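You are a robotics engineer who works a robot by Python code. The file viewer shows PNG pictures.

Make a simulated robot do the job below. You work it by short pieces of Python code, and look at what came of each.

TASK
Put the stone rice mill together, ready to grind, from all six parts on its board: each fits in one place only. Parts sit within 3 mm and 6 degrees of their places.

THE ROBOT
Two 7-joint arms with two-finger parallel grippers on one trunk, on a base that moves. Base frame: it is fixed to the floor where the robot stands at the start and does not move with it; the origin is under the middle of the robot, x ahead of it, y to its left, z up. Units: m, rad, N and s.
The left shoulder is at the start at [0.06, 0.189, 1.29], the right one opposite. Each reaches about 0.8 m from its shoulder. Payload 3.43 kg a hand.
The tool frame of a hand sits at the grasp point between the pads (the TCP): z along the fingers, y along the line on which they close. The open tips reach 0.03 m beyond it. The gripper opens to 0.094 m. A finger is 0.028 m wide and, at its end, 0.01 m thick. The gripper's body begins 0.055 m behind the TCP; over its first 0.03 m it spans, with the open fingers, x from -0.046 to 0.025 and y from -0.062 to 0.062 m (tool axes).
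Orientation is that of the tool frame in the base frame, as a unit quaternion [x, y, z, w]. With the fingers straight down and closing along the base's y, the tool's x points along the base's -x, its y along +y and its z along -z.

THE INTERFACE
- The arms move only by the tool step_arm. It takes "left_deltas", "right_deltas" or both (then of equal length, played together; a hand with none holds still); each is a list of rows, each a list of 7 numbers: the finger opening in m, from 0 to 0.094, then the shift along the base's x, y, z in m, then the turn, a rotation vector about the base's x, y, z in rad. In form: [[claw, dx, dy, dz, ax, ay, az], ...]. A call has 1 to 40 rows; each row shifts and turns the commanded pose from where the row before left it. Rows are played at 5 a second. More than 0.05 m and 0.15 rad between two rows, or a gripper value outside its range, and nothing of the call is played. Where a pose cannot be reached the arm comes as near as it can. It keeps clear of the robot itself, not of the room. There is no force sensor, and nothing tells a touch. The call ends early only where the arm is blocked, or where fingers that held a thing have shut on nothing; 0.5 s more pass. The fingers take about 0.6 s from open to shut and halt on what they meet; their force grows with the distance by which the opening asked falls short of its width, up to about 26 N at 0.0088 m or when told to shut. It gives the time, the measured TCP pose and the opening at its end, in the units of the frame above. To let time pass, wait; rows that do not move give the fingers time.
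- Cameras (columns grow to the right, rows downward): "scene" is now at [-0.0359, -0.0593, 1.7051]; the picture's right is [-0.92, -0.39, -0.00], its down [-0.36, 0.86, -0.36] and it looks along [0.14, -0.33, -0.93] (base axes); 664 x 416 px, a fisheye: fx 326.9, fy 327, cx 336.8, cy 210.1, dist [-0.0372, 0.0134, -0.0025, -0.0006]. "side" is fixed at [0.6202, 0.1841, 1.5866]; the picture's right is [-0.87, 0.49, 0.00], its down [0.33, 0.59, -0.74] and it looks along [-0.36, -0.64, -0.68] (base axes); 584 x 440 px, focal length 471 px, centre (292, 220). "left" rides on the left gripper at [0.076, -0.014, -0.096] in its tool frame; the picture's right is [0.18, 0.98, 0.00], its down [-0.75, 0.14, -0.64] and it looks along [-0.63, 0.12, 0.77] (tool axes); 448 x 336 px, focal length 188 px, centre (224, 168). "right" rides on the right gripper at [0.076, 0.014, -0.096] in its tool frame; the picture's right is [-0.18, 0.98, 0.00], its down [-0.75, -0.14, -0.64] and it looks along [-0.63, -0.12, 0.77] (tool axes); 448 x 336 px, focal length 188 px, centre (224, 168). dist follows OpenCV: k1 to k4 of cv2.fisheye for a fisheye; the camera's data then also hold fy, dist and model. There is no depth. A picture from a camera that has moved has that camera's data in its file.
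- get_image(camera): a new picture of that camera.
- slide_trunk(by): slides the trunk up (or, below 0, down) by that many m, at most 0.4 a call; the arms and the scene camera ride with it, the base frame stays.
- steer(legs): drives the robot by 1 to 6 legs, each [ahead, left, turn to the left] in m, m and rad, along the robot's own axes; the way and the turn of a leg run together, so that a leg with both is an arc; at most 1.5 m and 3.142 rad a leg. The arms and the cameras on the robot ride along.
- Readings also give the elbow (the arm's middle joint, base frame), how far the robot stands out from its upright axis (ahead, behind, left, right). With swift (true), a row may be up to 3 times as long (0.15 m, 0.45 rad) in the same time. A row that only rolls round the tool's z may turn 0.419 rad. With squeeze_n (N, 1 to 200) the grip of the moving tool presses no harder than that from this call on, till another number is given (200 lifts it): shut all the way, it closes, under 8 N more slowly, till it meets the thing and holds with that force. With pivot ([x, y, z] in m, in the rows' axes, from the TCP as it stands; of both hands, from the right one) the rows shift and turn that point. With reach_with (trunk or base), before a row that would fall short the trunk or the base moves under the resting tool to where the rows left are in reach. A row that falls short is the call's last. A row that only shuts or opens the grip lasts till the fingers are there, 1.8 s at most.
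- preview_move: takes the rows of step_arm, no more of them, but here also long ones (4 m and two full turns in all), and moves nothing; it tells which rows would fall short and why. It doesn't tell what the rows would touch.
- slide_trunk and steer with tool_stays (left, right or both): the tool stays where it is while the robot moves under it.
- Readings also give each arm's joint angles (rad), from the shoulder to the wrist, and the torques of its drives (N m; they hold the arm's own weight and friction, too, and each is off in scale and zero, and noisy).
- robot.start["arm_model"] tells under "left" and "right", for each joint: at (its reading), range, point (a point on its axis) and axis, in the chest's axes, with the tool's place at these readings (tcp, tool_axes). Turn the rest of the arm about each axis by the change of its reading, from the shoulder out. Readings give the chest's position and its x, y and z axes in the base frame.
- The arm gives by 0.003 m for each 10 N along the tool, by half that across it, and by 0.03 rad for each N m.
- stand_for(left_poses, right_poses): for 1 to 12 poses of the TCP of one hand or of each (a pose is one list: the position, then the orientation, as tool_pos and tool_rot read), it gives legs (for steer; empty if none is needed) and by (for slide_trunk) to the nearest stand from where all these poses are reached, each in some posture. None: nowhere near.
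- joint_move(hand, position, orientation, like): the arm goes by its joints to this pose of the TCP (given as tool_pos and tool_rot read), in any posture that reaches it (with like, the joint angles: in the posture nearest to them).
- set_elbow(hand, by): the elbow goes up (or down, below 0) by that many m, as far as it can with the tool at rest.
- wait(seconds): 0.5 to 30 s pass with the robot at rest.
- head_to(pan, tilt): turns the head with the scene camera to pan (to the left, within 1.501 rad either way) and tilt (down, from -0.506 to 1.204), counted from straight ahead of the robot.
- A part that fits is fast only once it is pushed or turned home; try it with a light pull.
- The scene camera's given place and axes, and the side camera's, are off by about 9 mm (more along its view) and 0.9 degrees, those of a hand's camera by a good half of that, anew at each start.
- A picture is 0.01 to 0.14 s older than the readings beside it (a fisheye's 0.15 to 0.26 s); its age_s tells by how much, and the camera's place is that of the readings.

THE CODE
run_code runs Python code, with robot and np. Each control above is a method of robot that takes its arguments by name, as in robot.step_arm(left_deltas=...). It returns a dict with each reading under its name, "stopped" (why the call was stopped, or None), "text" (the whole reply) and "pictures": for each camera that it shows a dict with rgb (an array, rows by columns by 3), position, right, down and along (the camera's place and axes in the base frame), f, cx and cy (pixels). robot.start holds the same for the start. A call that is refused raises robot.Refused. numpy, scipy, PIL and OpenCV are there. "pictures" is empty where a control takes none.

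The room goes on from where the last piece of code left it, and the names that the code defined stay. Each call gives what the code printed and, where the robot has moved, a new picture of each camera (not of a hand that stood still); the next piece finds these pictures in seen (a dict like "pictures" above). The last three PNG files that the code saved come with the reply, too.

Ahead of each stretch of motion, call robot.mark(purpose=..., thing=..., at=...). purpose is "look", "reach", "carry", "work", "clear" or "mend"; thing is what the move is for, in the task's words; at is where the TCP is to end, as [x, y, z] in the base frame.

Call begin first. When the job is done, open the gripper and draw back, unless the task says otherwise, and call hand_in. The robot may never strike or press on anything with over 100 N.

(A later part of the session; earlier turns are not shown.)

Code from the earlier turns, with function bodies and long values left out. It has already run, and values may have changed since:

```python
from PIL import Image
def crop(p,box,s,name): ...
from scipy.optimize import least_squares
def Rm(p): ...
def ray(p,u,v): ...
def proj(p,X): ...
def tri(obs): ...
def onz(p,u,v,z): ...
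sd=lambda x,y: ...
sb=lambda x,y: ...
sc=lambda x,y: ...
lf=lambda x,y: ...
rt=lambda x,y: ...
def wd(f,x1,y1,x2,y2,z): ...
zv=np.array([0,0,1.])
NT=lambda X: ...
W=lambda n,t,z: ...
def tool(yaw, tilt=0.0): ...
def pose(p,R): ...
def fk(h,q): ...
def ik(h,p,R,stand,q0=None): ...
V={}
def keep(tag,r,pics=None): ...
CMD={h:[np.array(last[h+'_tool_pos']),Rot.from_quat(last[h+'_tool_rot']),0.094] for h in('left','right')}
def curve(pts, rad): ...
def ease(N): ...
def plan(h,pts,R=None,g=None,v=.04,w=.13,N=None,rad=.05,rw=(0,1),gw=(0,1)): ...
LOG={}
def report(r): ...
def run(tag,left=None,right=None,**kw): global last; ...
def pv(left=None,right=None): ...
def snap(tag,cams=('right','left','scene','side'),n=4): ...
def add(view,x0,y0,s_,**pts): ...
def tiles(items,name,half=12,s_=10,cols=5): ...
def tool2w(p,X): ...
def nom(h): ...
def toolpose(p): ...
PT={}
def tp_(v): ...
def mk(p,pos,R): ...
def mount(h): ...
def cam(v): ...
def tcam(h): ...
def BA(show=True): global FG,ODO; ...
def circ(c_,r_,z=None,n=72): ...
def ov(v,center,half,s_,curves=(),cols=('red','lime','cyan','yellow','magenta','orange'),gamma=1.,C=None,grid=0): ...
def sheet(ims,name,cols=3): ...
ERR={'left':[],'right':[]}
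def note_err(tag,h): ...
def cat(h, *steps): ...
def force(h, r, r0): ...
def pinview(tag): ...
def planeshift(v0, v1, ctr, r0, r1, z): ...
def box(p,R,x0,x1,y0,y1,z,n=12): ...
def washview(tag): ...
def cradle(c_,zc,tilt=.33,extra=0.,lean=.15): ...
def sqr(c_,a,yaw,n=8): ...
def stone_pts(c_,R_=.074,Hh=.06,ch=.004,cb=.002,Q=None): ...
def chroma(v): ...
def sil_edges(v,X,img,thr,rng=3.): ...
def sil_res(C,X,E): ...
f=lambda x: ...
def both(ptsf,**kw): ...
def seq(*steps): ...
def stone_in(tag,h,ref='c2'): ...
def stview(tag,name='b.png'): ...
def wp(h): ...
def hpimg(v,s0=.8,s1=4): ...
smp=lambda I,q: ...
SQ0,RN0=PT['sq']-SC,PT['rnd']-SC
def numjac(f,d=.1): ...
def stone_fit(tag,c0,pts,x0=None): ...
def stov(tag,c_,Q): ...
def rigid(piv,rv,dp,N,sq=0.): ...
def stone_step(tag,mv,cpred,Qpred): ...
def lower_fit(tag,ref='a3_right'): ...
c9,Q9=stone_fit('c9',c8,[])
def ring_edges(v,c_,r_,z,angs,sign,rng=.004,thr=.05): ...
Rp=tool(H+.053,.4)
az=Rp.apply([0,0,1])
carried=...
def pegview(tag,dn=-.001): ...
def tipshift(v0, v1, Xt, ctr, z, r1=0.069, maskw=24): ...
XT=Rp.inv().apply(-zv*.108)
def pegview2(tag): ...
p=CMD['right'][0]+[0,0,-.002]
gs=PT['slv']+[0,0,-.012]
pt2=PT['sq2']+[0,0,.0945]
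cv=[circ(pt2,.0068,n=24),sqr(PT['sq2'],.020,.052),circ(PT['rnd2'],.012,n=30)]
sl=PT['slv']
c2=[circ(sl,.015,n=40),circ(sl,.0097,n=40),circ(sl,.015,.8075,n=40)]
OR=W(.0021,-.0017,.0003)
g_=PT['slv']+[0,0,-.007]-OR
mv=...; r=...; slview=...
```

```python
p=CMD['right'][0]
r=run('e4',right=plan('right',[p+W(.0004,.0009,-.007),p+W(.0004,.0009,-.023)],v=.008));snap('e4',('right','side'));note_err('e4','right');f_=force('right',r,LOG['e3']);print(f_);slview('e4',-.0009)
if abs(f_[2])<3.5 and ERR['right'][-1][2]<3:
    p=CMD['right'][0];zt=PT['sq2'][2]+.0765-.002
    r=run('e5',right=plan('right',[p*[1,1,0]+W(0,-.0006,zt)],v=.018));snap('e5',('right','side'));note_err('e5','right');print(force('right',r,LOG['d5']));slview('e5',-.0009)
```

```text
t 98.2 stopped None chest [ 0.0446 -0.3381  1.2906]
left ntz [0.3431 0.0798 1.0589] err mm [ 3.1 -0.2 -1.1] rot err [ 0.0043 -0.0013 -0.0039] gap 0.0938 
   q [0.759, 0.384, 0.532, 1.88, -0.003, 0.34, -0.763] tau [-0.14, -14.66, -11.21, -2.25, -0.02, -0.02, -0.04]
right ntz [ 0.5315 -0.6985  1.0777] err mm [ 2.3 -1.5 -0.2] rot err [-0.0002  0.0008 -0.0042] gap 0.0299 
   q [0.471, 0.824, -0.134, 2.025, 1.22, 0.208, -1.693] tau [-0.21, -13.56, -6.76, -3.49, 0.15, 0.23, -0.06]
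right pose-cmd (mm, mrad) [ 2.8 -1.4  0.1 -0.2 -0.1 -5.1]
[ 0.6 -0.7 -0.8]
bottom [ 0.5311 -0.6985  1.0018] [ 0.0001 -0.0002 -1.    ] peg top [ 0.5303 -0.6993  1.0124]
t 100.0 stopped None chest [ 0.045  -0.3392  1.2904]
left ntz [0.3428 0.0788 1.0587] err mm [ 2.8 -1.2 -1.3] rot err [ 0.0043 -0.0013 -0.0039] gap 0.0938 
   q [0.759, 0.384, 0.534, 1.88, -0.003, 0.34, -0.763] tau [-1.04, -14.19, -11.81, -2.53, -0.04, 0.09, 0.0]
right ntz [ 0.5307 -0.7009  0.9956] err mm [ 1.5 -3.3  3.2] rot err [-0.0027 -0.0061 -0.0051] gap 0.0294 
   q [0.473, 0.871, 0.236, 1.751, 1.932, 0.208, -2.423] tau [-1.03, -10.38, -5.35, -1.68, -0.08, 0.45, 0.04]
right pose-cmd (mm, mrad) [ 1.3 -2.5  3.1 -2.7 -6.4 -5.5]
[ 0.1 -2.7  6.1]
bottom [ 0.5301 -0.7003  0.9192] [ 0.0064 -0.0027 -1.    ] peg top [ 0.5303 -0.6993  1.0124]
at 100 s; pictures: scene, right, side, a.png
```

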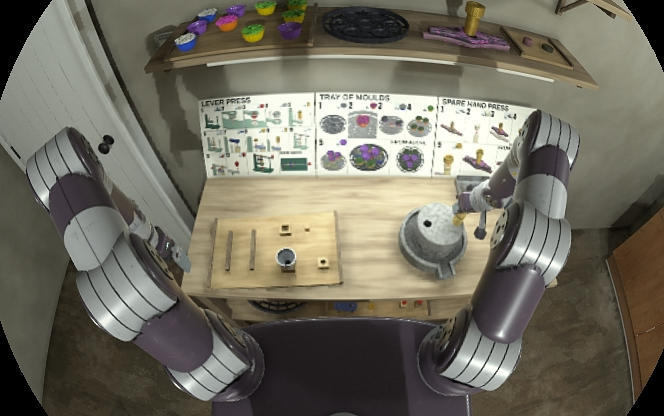

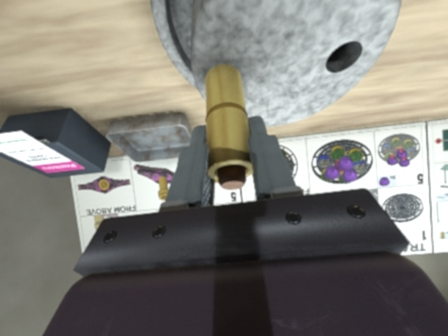

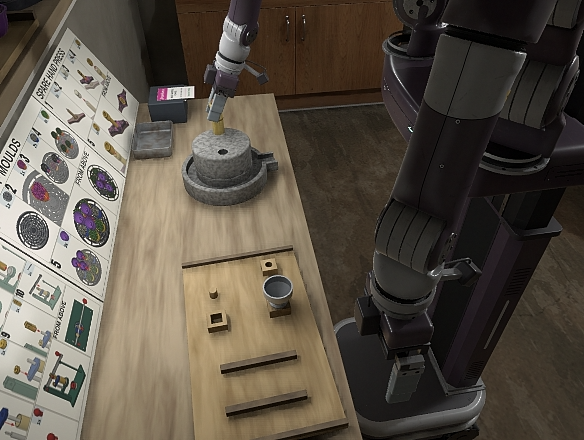

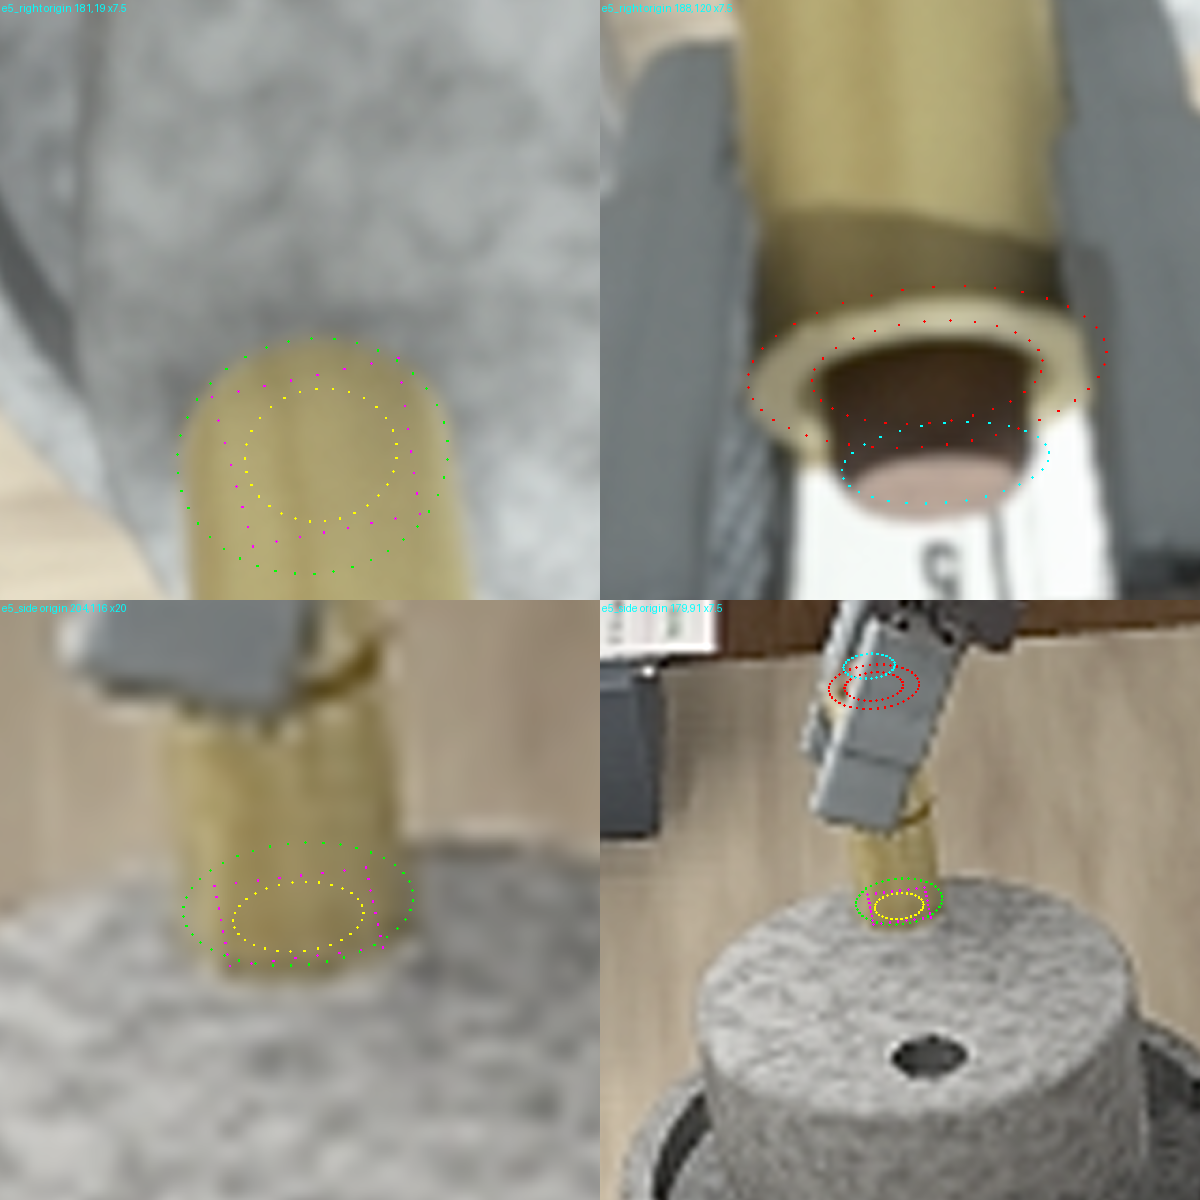

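```python
p=CMD['right'][0]+[0,0,.002]
robot.mark(purpose='clear',thing='handle sleeve',at=list(map(float,p-az*.075)))
r=run('f0',right=cat('right',dict(pts=[p]),.06,dict(pts=[p-az*.078],v=.03,g=.08)));snap('f0');note_err('f0','right')
fn=PT['fun'];gf=fn+[0,0,-.007]-az*.013
robot.mark(purpose='reach',thing='funnel',at=list(map(float,gf)))
mv=plan('right',[W(.495,-.58,1.065),gf-az*.12,gf-OR-az*.045],rad=.05);pv(None,mv)
r=run('f1',right=mv);snap('f1');note_err('f1','right')
FUN=[circ(fn,.029,n=60),circ(fn,.029,fn[2]-.013,n=60),circ(fn,.017,.832,n=40),circ(fn,.011,.809,n=30)]
sheet([ov('f1_right',fn-[0,0,.03],60,5,FUN,gamma=.7),ov('f0_side',fn-[0,0,.03],30,10,FUN,gamma=.7),ov('b1_right',(390,175),60,5,FUN,gamma=.7),ov('f0_side',pt2-[0,0,.05],40,7.5,[circ(PT['sq2'],.015,n=40),circ(PT['sq2']+[0,0,.0835],.015,n=40),circ(PT['rnd2'],.012,n=30)],gamma=.7)],'a.png',2)
```

```text
t 101.8 stopped None chest [ 0.046  -0.3399  1.2912]
left ntz [0.3439 0.0785 1.0585] err mm [ 3.9 -1.5 -1.5] rot err [ 0.0039  0.0007 -0.0039] gap 0.0938 
   q [0.759, 0.384, 0.532, 1.878, -0.003, 0.342, -0.761] tau [-0.41, -14.53, -11.03, -2.16, 0.09, 0.0, -0.11]
right ntz [ 0.5017 -0.7     1.0666] err mm [ 2.9 -0.8  0.4] rot err [-0.0012 -0.0018 -0.0067] gap 0.0796 
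   q [0.513, 0.707, 0.073, 2.025, 1.62, 0.209, -2.142] tau [-0.08, -12.09, -6.92, -3.31, 0.06, 0.43, -0.02]
right pose-cmd (mm, mrad) [ 2.5 -0.7  0.5  0.5 -1.7 -6.2]
every row is in reach
t 106.1 stopped None chest [ 0.0442 -0.3366  1.2885]
left ntz [0.3438 0.0802 1.0581] err mm [ 3.8  0.2 -1.9] rot err [ 0.0043 -0.0013 -0.0039] gap 0.0938 
   q [0.756, 0.428, 0.436, 1.944, -0.005, 0.326, -0.757] tau [-0.45, -15.1, -11.01, -2.16, 0.04, -0.01, -0.05]
right ntz [ 0.4279 -0.1946  0.9195] err mm [ 3.4 -1.7  0.2] rot err [ 0.0006 -0.001  -0.006 ] gap 0.0796 
   q [-0.929, 0.707, 1.173, 0.744, 2.239, -0.394, -1.436] tau [0.07, -13.47, -7.43, -3.8, -0.18, 0.16, -0.06]
right pose-cmd (mm, mrad) [ 3.7 -1.2  0.  -0.  -1.2 -4.6]
at 106 s; pictures: scene, right, side, a.png
```

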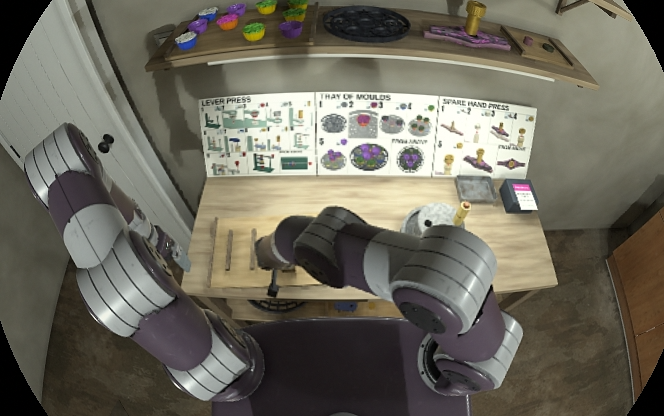

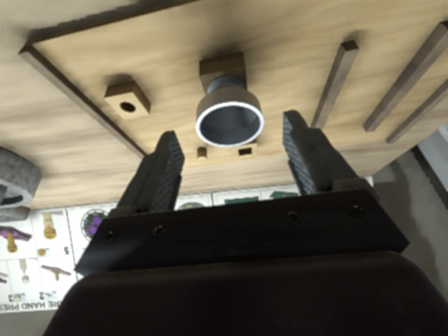

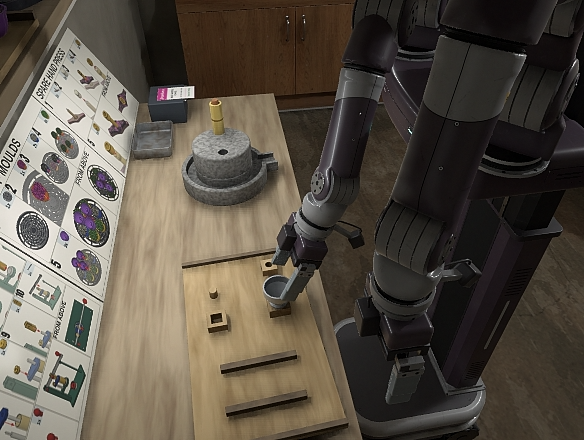

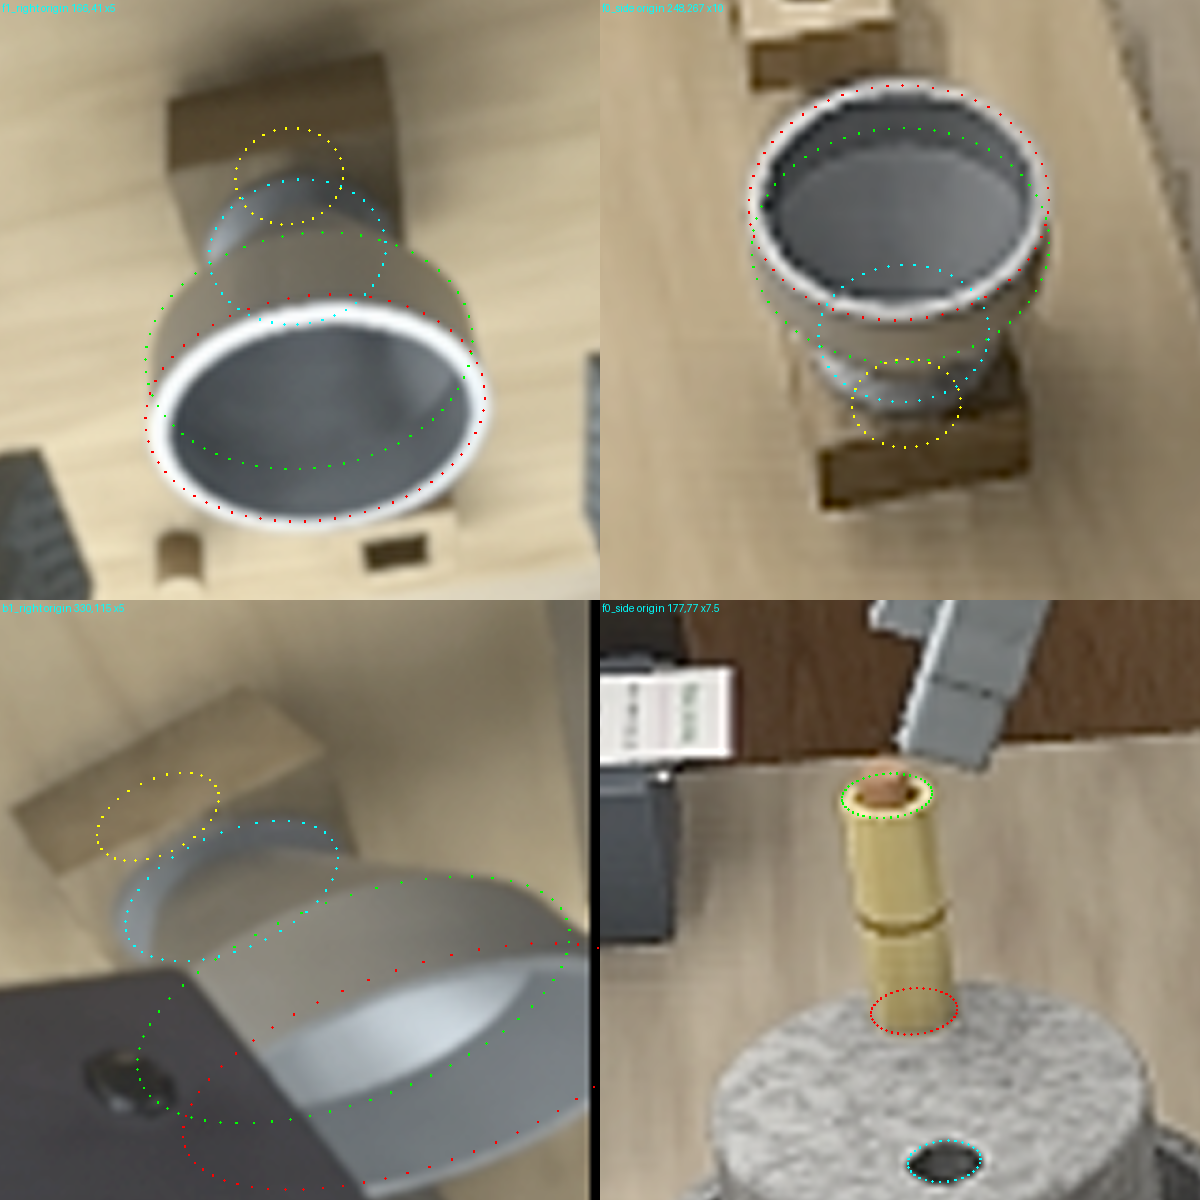

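```python
g_=gf-W(.003,-.0015,0)
r=run('f2',right=cat('right',dict(pts=[g_],v=.02,g=.074),0.0));snap('f2',('right','side'));note_err('f2','right');print(force('right',r,LOG['f1']))
if .05<r['right_finger_gap']<.062:
    hv=gf+(PT['rnd2']-fn)*[1,1,0]+[0,0,.1225]-W(.0022,-.0018,0)
    robot.mark(purpose='carry',thing='funnel',at=list(map(float,hv-[0,0,.033])))
    mv=plan('right',[g_+[0,0,.11],hv+W(0,.12,.02),hv+[0,0,.02],hv],v=.03,rad=.05);pv(None,mv)
    r=run('f3',right=mv);snap('f3',n=8);note_err('f3','right')
    FUN=[circ(fn,.029,n=60),circ(fn,.017,.830,n=40),circ(fn,.011,.809,n=30)]
    def funview(tag):
        cv=[carried(tag,'f2',X) for X in FUN]+[circ(PT['rnd2'],.012,n=30)];pb=carried(tag,'f2',fn*[1,1,0]+[0,0,.809]);print('spout',NT(pb),'top',NT(carried(tag,'f2',fn)),'hole',NT(PT['rnd2']))
        sheet([ov('f2_right',(228,125),60,5,FUN,gamma=.7),ov(tag+'_right',(228,125),60,5,cv,gamma=.7),ov(tag+'_right',pb,25,12,cv,gamma=.7),ov(tag+'_side',pb+[0,0,.01],20,15,cv,gamma=.7)],'a.png',2)
    funview('f3')
```

```text
t 108.2 stopped None chest [ 0.0443 -0.3366  1.2885]
left ntz [0.3438 0.0802 1.058 ] err mm [ 3.8  0.2 -2. ] rot err [ 0.0043 -0.0013 -0.0039] gap 0.0938 
   q [0.756, 0.428, 0.436, 1.944, -0.005, 0.326, -0.757] tau [-0.07, -15.2, -11.01, -2.05, -0.04, -0.02, -0.04]
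right ntz [ 0.4439 -0.1932  0.8795] err mm [ 2.8 -1.1  1.3] rot err [ 0.0021  0.0013 -0.0057] gap 0.0574 
   q [-0.897, 0.915, 1.072, 0.649, 2.224, -0.374, -1.445] tau [-0.01, -14.0, -7.04, -4.04, -0.13, 0.15, -0.05]
right pose-cmd (mm, mrad) [ 2.3 -1.2  2.1  1.8  2.3 -5.9]
[ 0.9  0.2 -1.3]
every row is in reach
t 112.8 stopped None chest [ 0.0445 -0.3385  1.2893]
left ntz [0.3438 0.0796 1.0583] err mm [ 3.8 -0.4 -1.7] rot err [ 0.0043 -0.0013 -0.0039] gap 0.0938 
   q [0.759, 0.431, 0.438, 1.943, -0.003, 0.325, -0.763] tau [-0.17, -14.21, -11.06, -2.33, -0.03, 0.08, -0.04]
right ntz [ 0.5221 -0.6071  0.9998] err mm [ 3.9 -2.8 -0.9] rot err [ 0.0041  0.0017 -0.0053] gap 0.0574 
   q [0.246, 0.379, 1.011, 1.396, 1.791, 0.117, -2.059] tau [-0.16, -11.26, -8.19, -3.33, 0.08, 0.4, -0.02]
right pose-cmd (mm, mrad) [ 3.7 -2.6 -0.5  3.6  1.4 -5.2]
spout [ 0.5278 -0.6068  0.9288] top [ 0.5278 -0.6069  0.9931] hole [ 0.5255 -0.6058  0.9174]
at 113 s; pictures: scene, right, side, a.png
```

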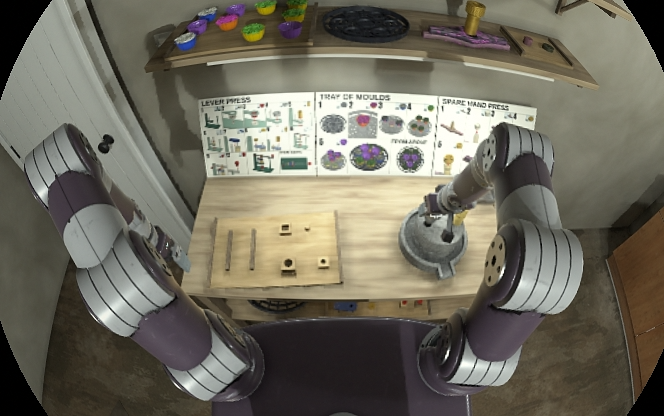

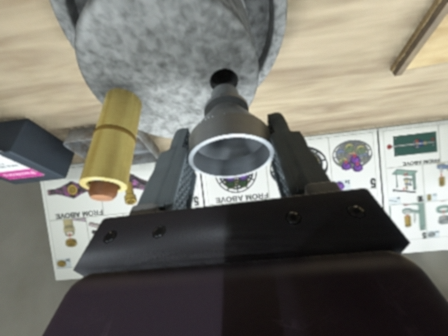

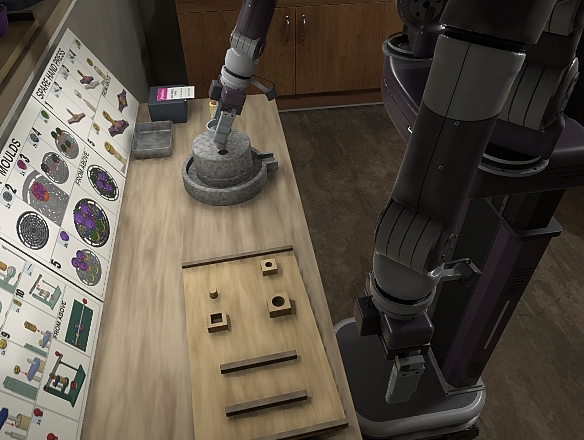

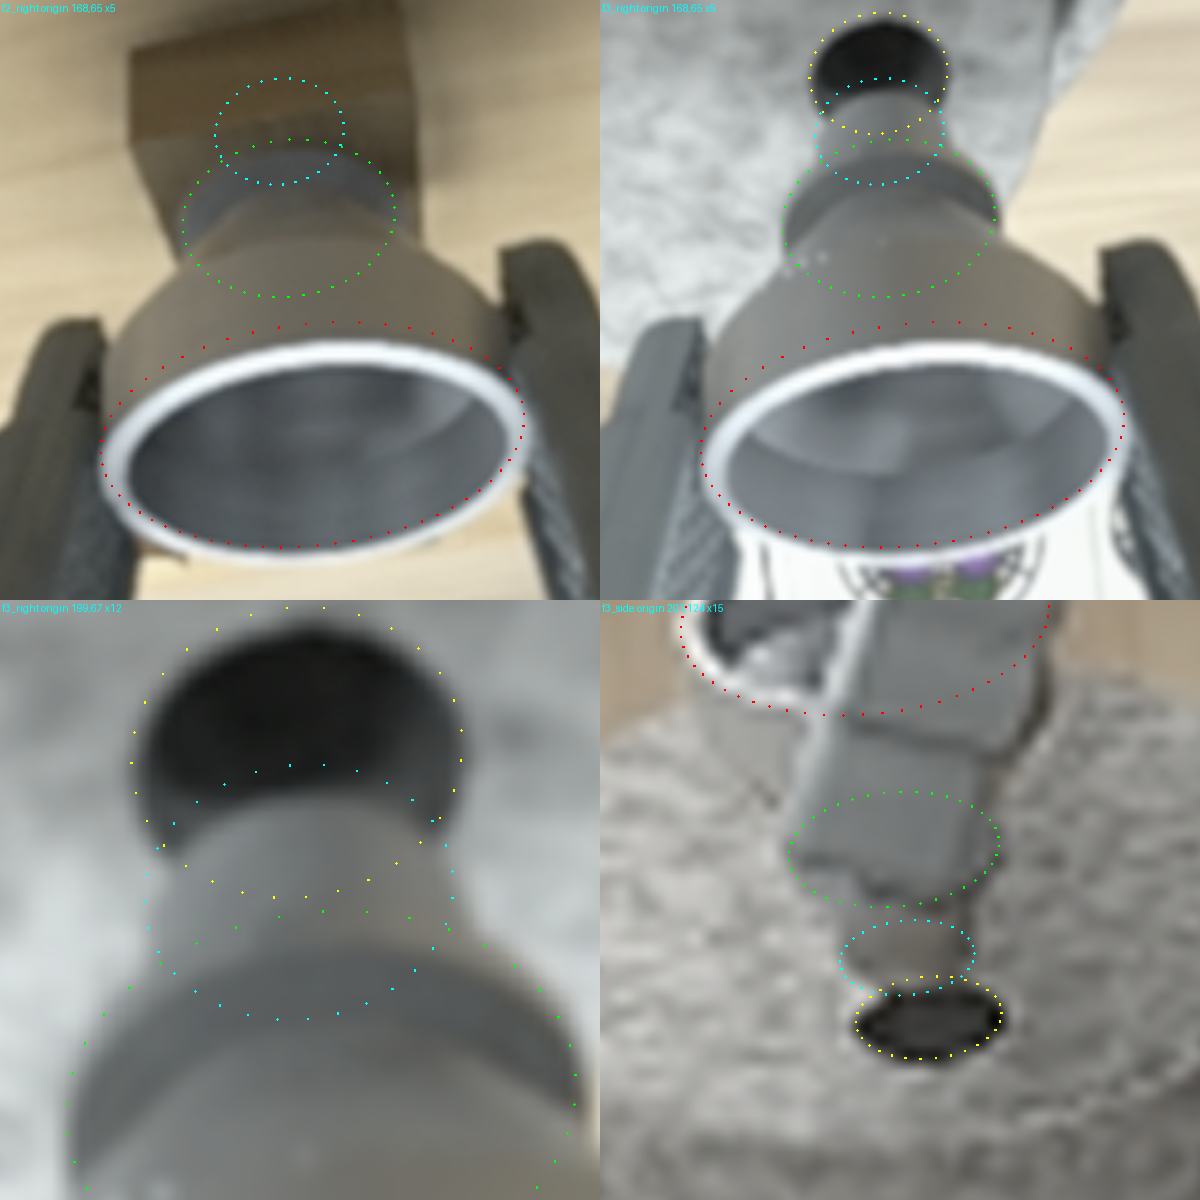

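```python
p=CMD['right'][0]
r=run('f4',right=plan('right',[p+W(-.0021,.0004,-.006),p+W(-.0021,.0004,-.018)],v=.006));snap('f4',('right','side'));note_err('f4','right');f_=force('right',r,LOG['f3']);print(f_);funview('f4')
if abs(f_[2])<3 and ERR['right'][-1][2]<2:
    p=CMD['right'][0]
    robot.mark(purpose='work',thing='funnel',at=list(map(float,p+[0,0,-.016])))
    r=run('f5',right=plan('right',[p+[0,0,-.0175]],v=.007));snap('f5',('right','side'));note_err('f5','right');print(force('right',r,LOG['f3']));funview('f5')
```

```text
t 115.1 stopped None chest [ 0.0447 -0.3387  1.2893]
left ntz [0.3438 0.079  1.0592] err mm [ 3.8 -1.  -0.8] rot err [ 0.0043 -0.0013 -0.0039] gap 0.0938 
   q [0.759, 0.431, 0.438, 1.943, -0.003, 0.325, -0.763] tau [-0.33, -14.77, -10.91, -2.21, -0.03, 0.07, -0.04]
right ntz [ 0.5177 -0.6053  0.983 ] err mm [ 1.6 -1.4  0.3] rot err [ 0.0037  0.0036 -0.0054] gap 0.0574 
   q [0.244, 0.37, 1.131, 1.286, 1.817, 0.117, -2.084] tau [-0.57, -11.12, -8.22, -3.44, 0.13, 0.33, -0.07]
right pose-cmd (mm, mrad) [ 2.3 -1.4 -0.1  1.8  2.8 -6.3]
[-0.8  0.4  1.1]
spout [ 0.5242 -0.6054  0.9113] top [ 0.5242 -0.6054  0.9755] hole [ 0.5255 -0.6058  0.9174]
t 116.1 stopped None chest [ 0.0428 -0.3375  1.2888]
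left ntz [0.3427 0.0803 1.0587] err mm [ 2.7  0.3 -1.3] rot err [ 0.0043 -0.0013 -0.002 ] gap 0.0938 
   q [0.759, 0.433, 0.438, 1.941, -0.003, 0.325, -0.761] tau [-1.08, -14.47, -11.34, -2.52, -0.07, 0.02, -0.09]
right ntz [ 0.5195 -0.6042  0.9678] err mm [ 3.3 -0.4  2.6] rot err [ 0.0025 -0.0006 -0.0056] gap 0.0574 
   q [0.243, 0.391, 1.197, 1.197, 1.829, 0.113, -2.094] tau [-0.45, -8.4, -5.45, -2.11, 0.0, 0.22, 0.01]
right pose-cmd (mm, mrad) [ 3.  -0.6  2.8  0.9  0.1 -6.3]
[-0.5 -0.4  7.4]
spout [ 0.5252 -0.6046  0.8967] top [ 0.525  -0.6046  0.9609] hole [ 0.5255 -0.6058  0.9174]
at 116 s; pictures: scene, right, side, a.png
```

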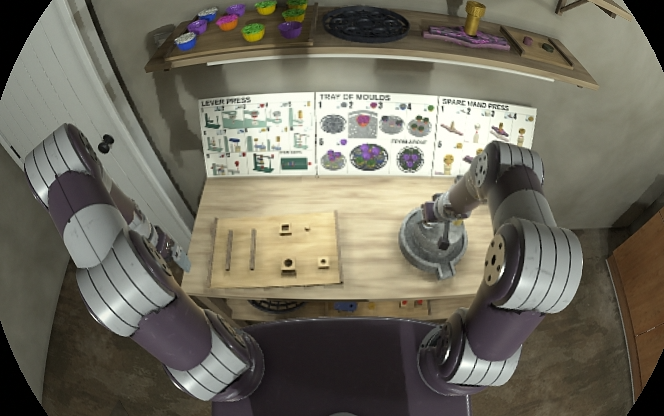

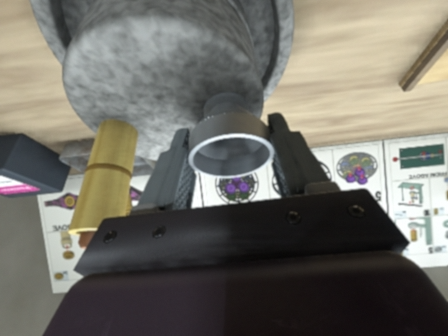

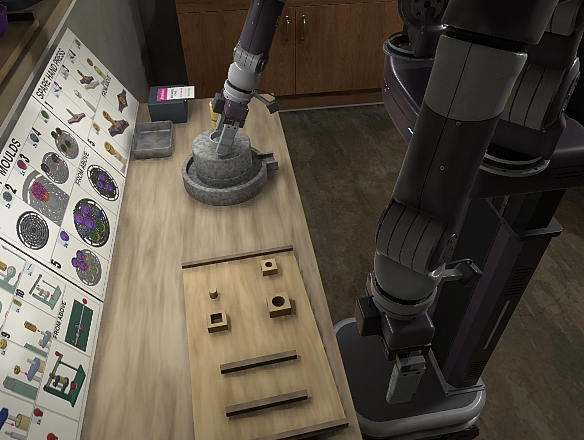

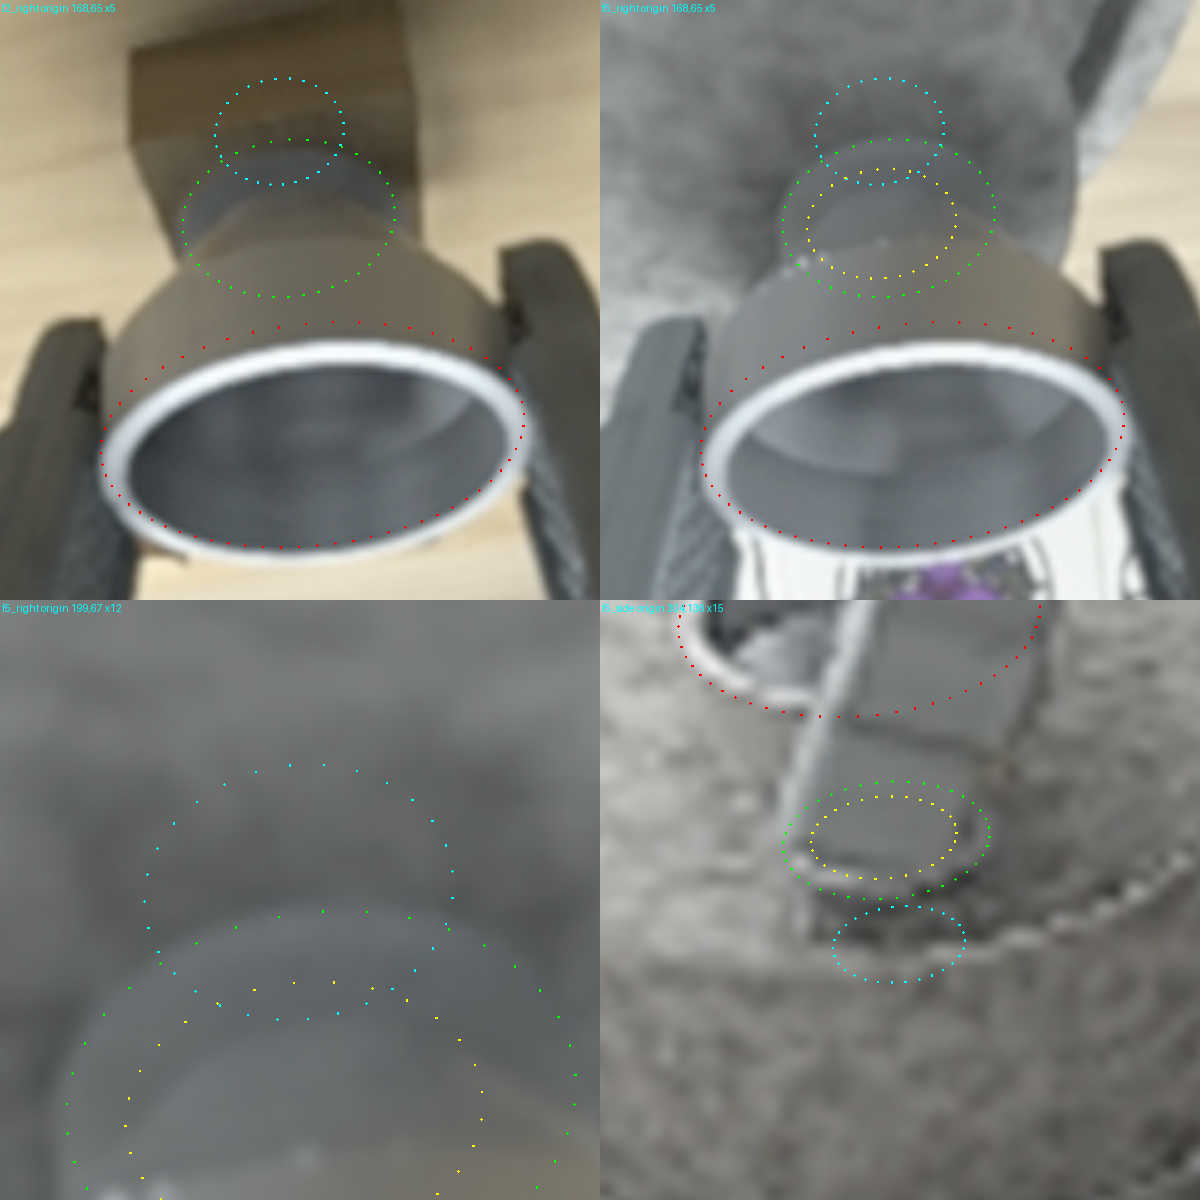

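```python
p=CMD['right'][0]+[0,0,.0025];end=W(.42,-.605,1.11)
robot.mark(purpose='clear',thing='funnel',at=list(map(float,end)))
mv=cat('right',dict(pts=[p]),.08,dict(pts=[p-az*.075,end],v=.03));pv(None,mv)
r=run('g0',right=mv);snap('g0',n=8);note_err('g0','right')
ft=PT['rnd2']+[0,0,.0435]
cv=[np.r_[circ(ft,.029,n=60),circ(PT['rnd2'],.017,n=30)],np.r_[circ(PT['sq2'],.015,n=30),circ(PT['sq2']+[0,0,.0835],.015,n=40)],circ(pt2,.0068,n=20),np.r_[circ(c9,.074,.915,n=120),circ(PT['hole'],.074,.856,n=120)]]
m=c9+[0,0,.01]
sheet([ov('g0_right',m,100,5,cv,gamma=.8)],'a.png');sheet([ov('g0_side',m,60,5,cv,gamma=.7),ov('g0_side',m,60,5,[],gamma=.7)],'b.png')
print(tipshift('d3_right','f0_right',XT,c9,.9177))
```

```text
every row is in reach
t 118.8 stopped None chest [ 0.044  -0.3389  1.289 ]
left ntz [0.3435 0.0784 1.0578] err mm [ 3.5 -1.6 -2.2] rot err [ 0.0043 -0.0013 -0.0039] gap 0.0938 
   q [0.757, 0.398, 0.504, 1.897, -0.003, 0.337, -0.761] tau [0.13, -14.92, -11.19, -2.31, 0.06, -0.03, -0.11]
right ntz [ 0.4217 -0.6062  1.1115] err mm [ 1.7 -1.2  1.5] rot err [ 0.0021  0.0013 -0.0057] gap 0.0805 
   q [0.339, -0.059, 0.806, 2.037, 1.688, 0.147, -2.044] tau [-0.56, -6.53, -6.9, -3.23, 0.01, 0.29, -0.01]
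right pose-cmd (mm, mrad) [ 1.2 -0.5  1.1  0.4  1.6 -6.7]
(array([-30.06,   0.54,  27.63]), array([-5.9, -2. , -1.4]), np.float64(0.35))
at 119 s; pictures: scene, right, side, a.png, b.png
```

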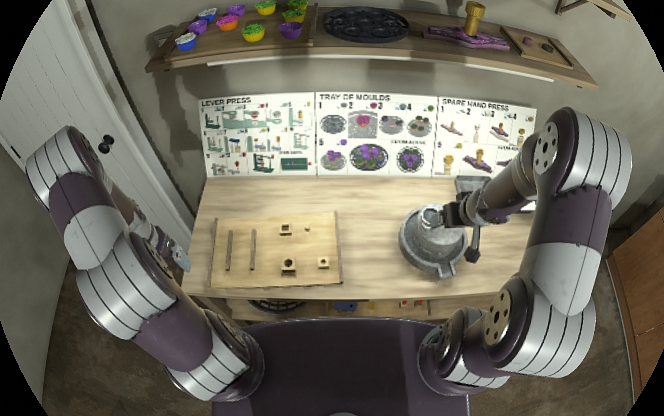

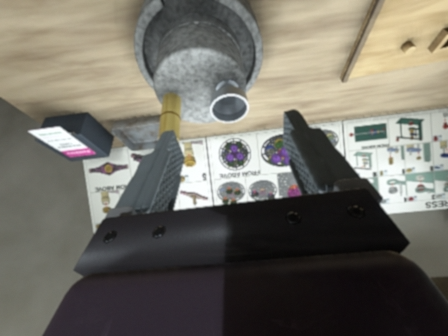

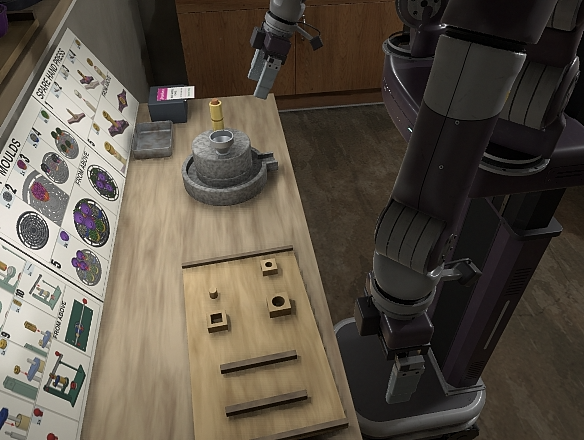

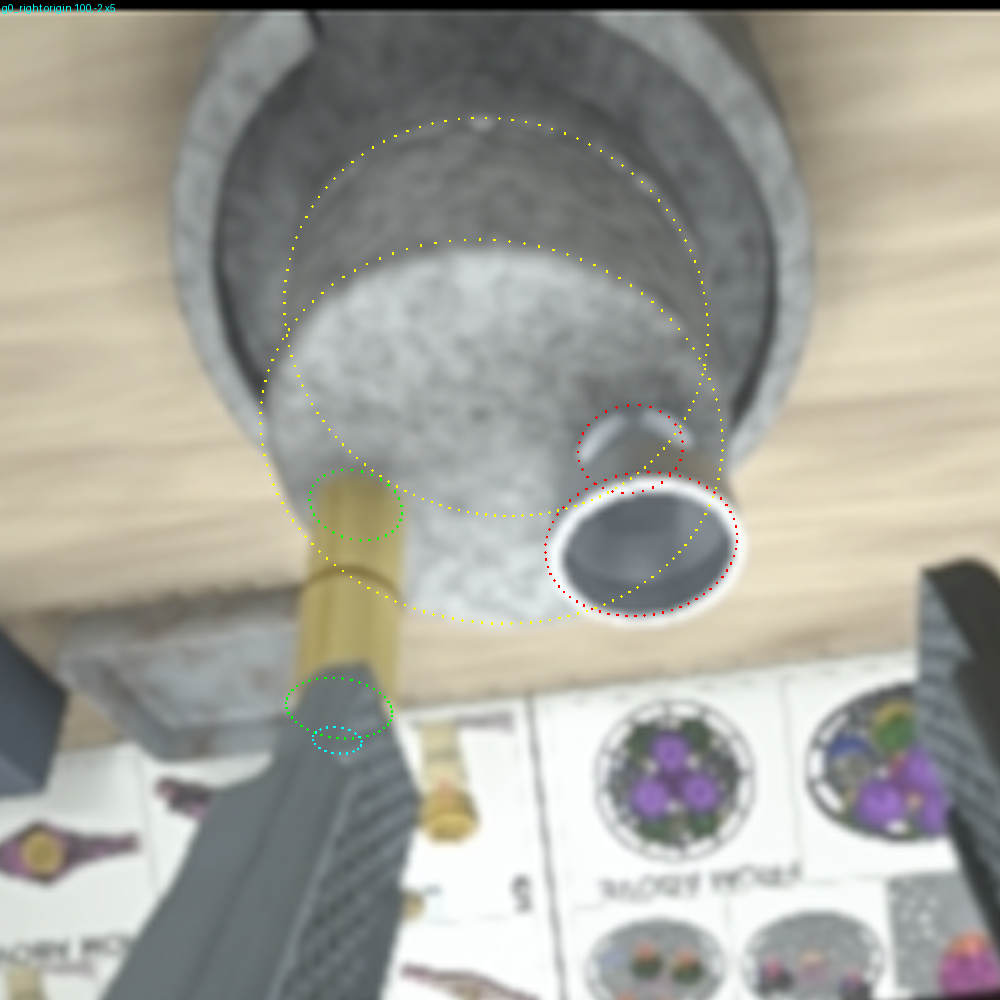

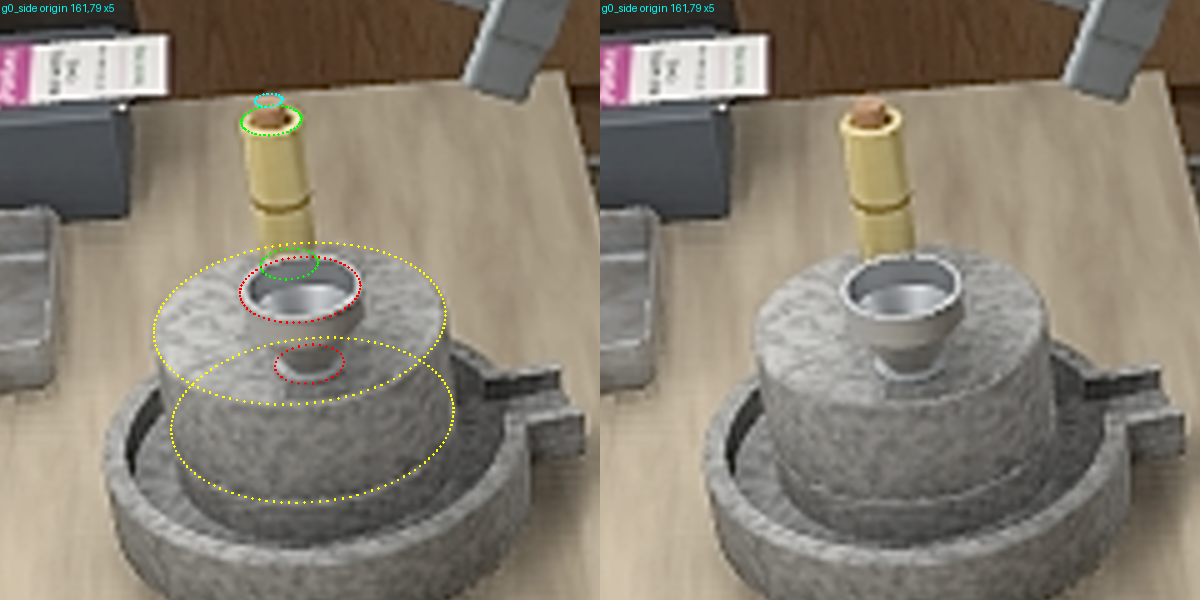

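```python
def ringfit(v,c_,r_,z,angs,sign,rng=.006):
    E=ring_edges(v,c_,r_,z,angs,sign,rng);A=np.c_[np.ones(len(E)),np.cos(E[:,0]),np.sin(E[:,0])]
    s_=least_squares(lambda x:A@x-E[:,1],np.zeros(3),loss='cauchy',f_scale=.3);return np.round(s_.x,2),round(float(np.median(abs(s_.fun))),2)
print('basin (dr,dn,dt)',ringfit('g0_right',PT['hole'],.101,.852,np.r_[np.linspace(1.1,2.3,20),np.linspace(-2.3,-1.2,20)],1))
print('funnel vs feed hole of a centred stone',ringfit('g0_right',PT['hole']+RN0,.0262,.961,np.linspace(0,6.2,50),1,.003))
print('side basin',ringfit('g0_side',PT['hole'],.101,.852,np.r_[np.linspace(-.4,2.6,40)],1),'start',ringfit('s0_side',PT['hole'],.101,.852,np.r_[np.linspace(-.4,2.6,40)],1))
print('side funnel',ringfit('g0_side',PT['hole']+RN0,.0262,.961,np.linspace(0,6.2,50),1,.003))
d_=np.abs(V['g0_side']['rgb'].astype(int)-V['s0_side']['rgb']).clip(0,85)*3
Image.fromarray(d_.astype(np.uint8)).crop((100,60,380,440)).resize((700,950)).save('a.png')
```

```text
basin (dr,dn,dt) (array([-4.06, -3.06,  2.1 ]), 0.19)
funnel vs feed hole of a centred stone (array([-0.95,  3.33, -0.36]), 0.11)
side basin (array([-3.15, -0.07,  8.8 ]), 0.16) start (array([-3.5 ,  0.02,  9.19]), 0.2)
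side funnel (array([-0.71, -0.2 , -3.36]), 0.23)
at 119 s; pictures: a.png
```

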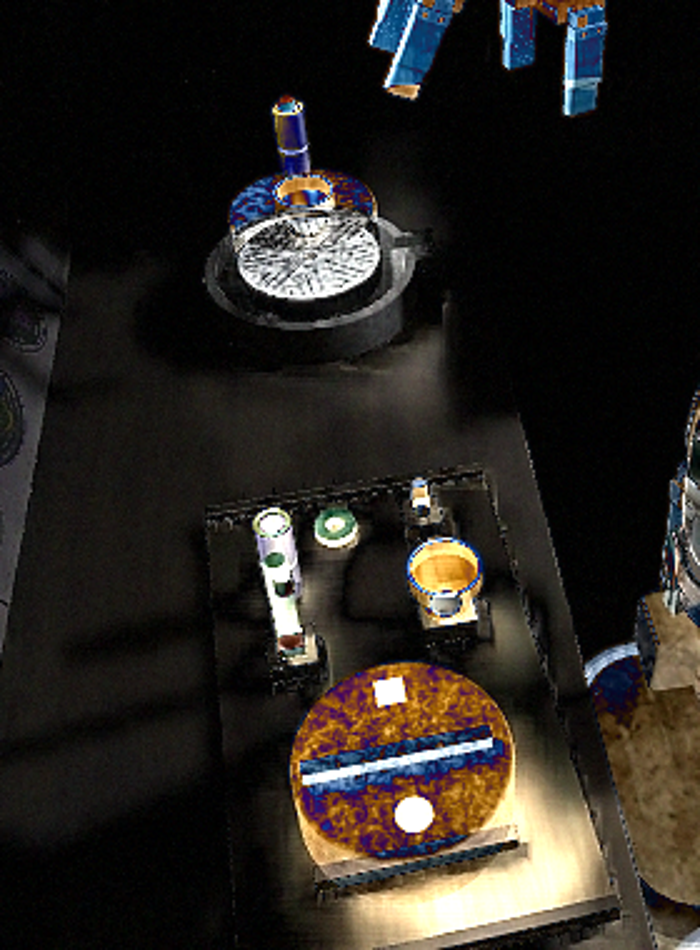

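Request:
hand_in()

```text
Handed in.
```

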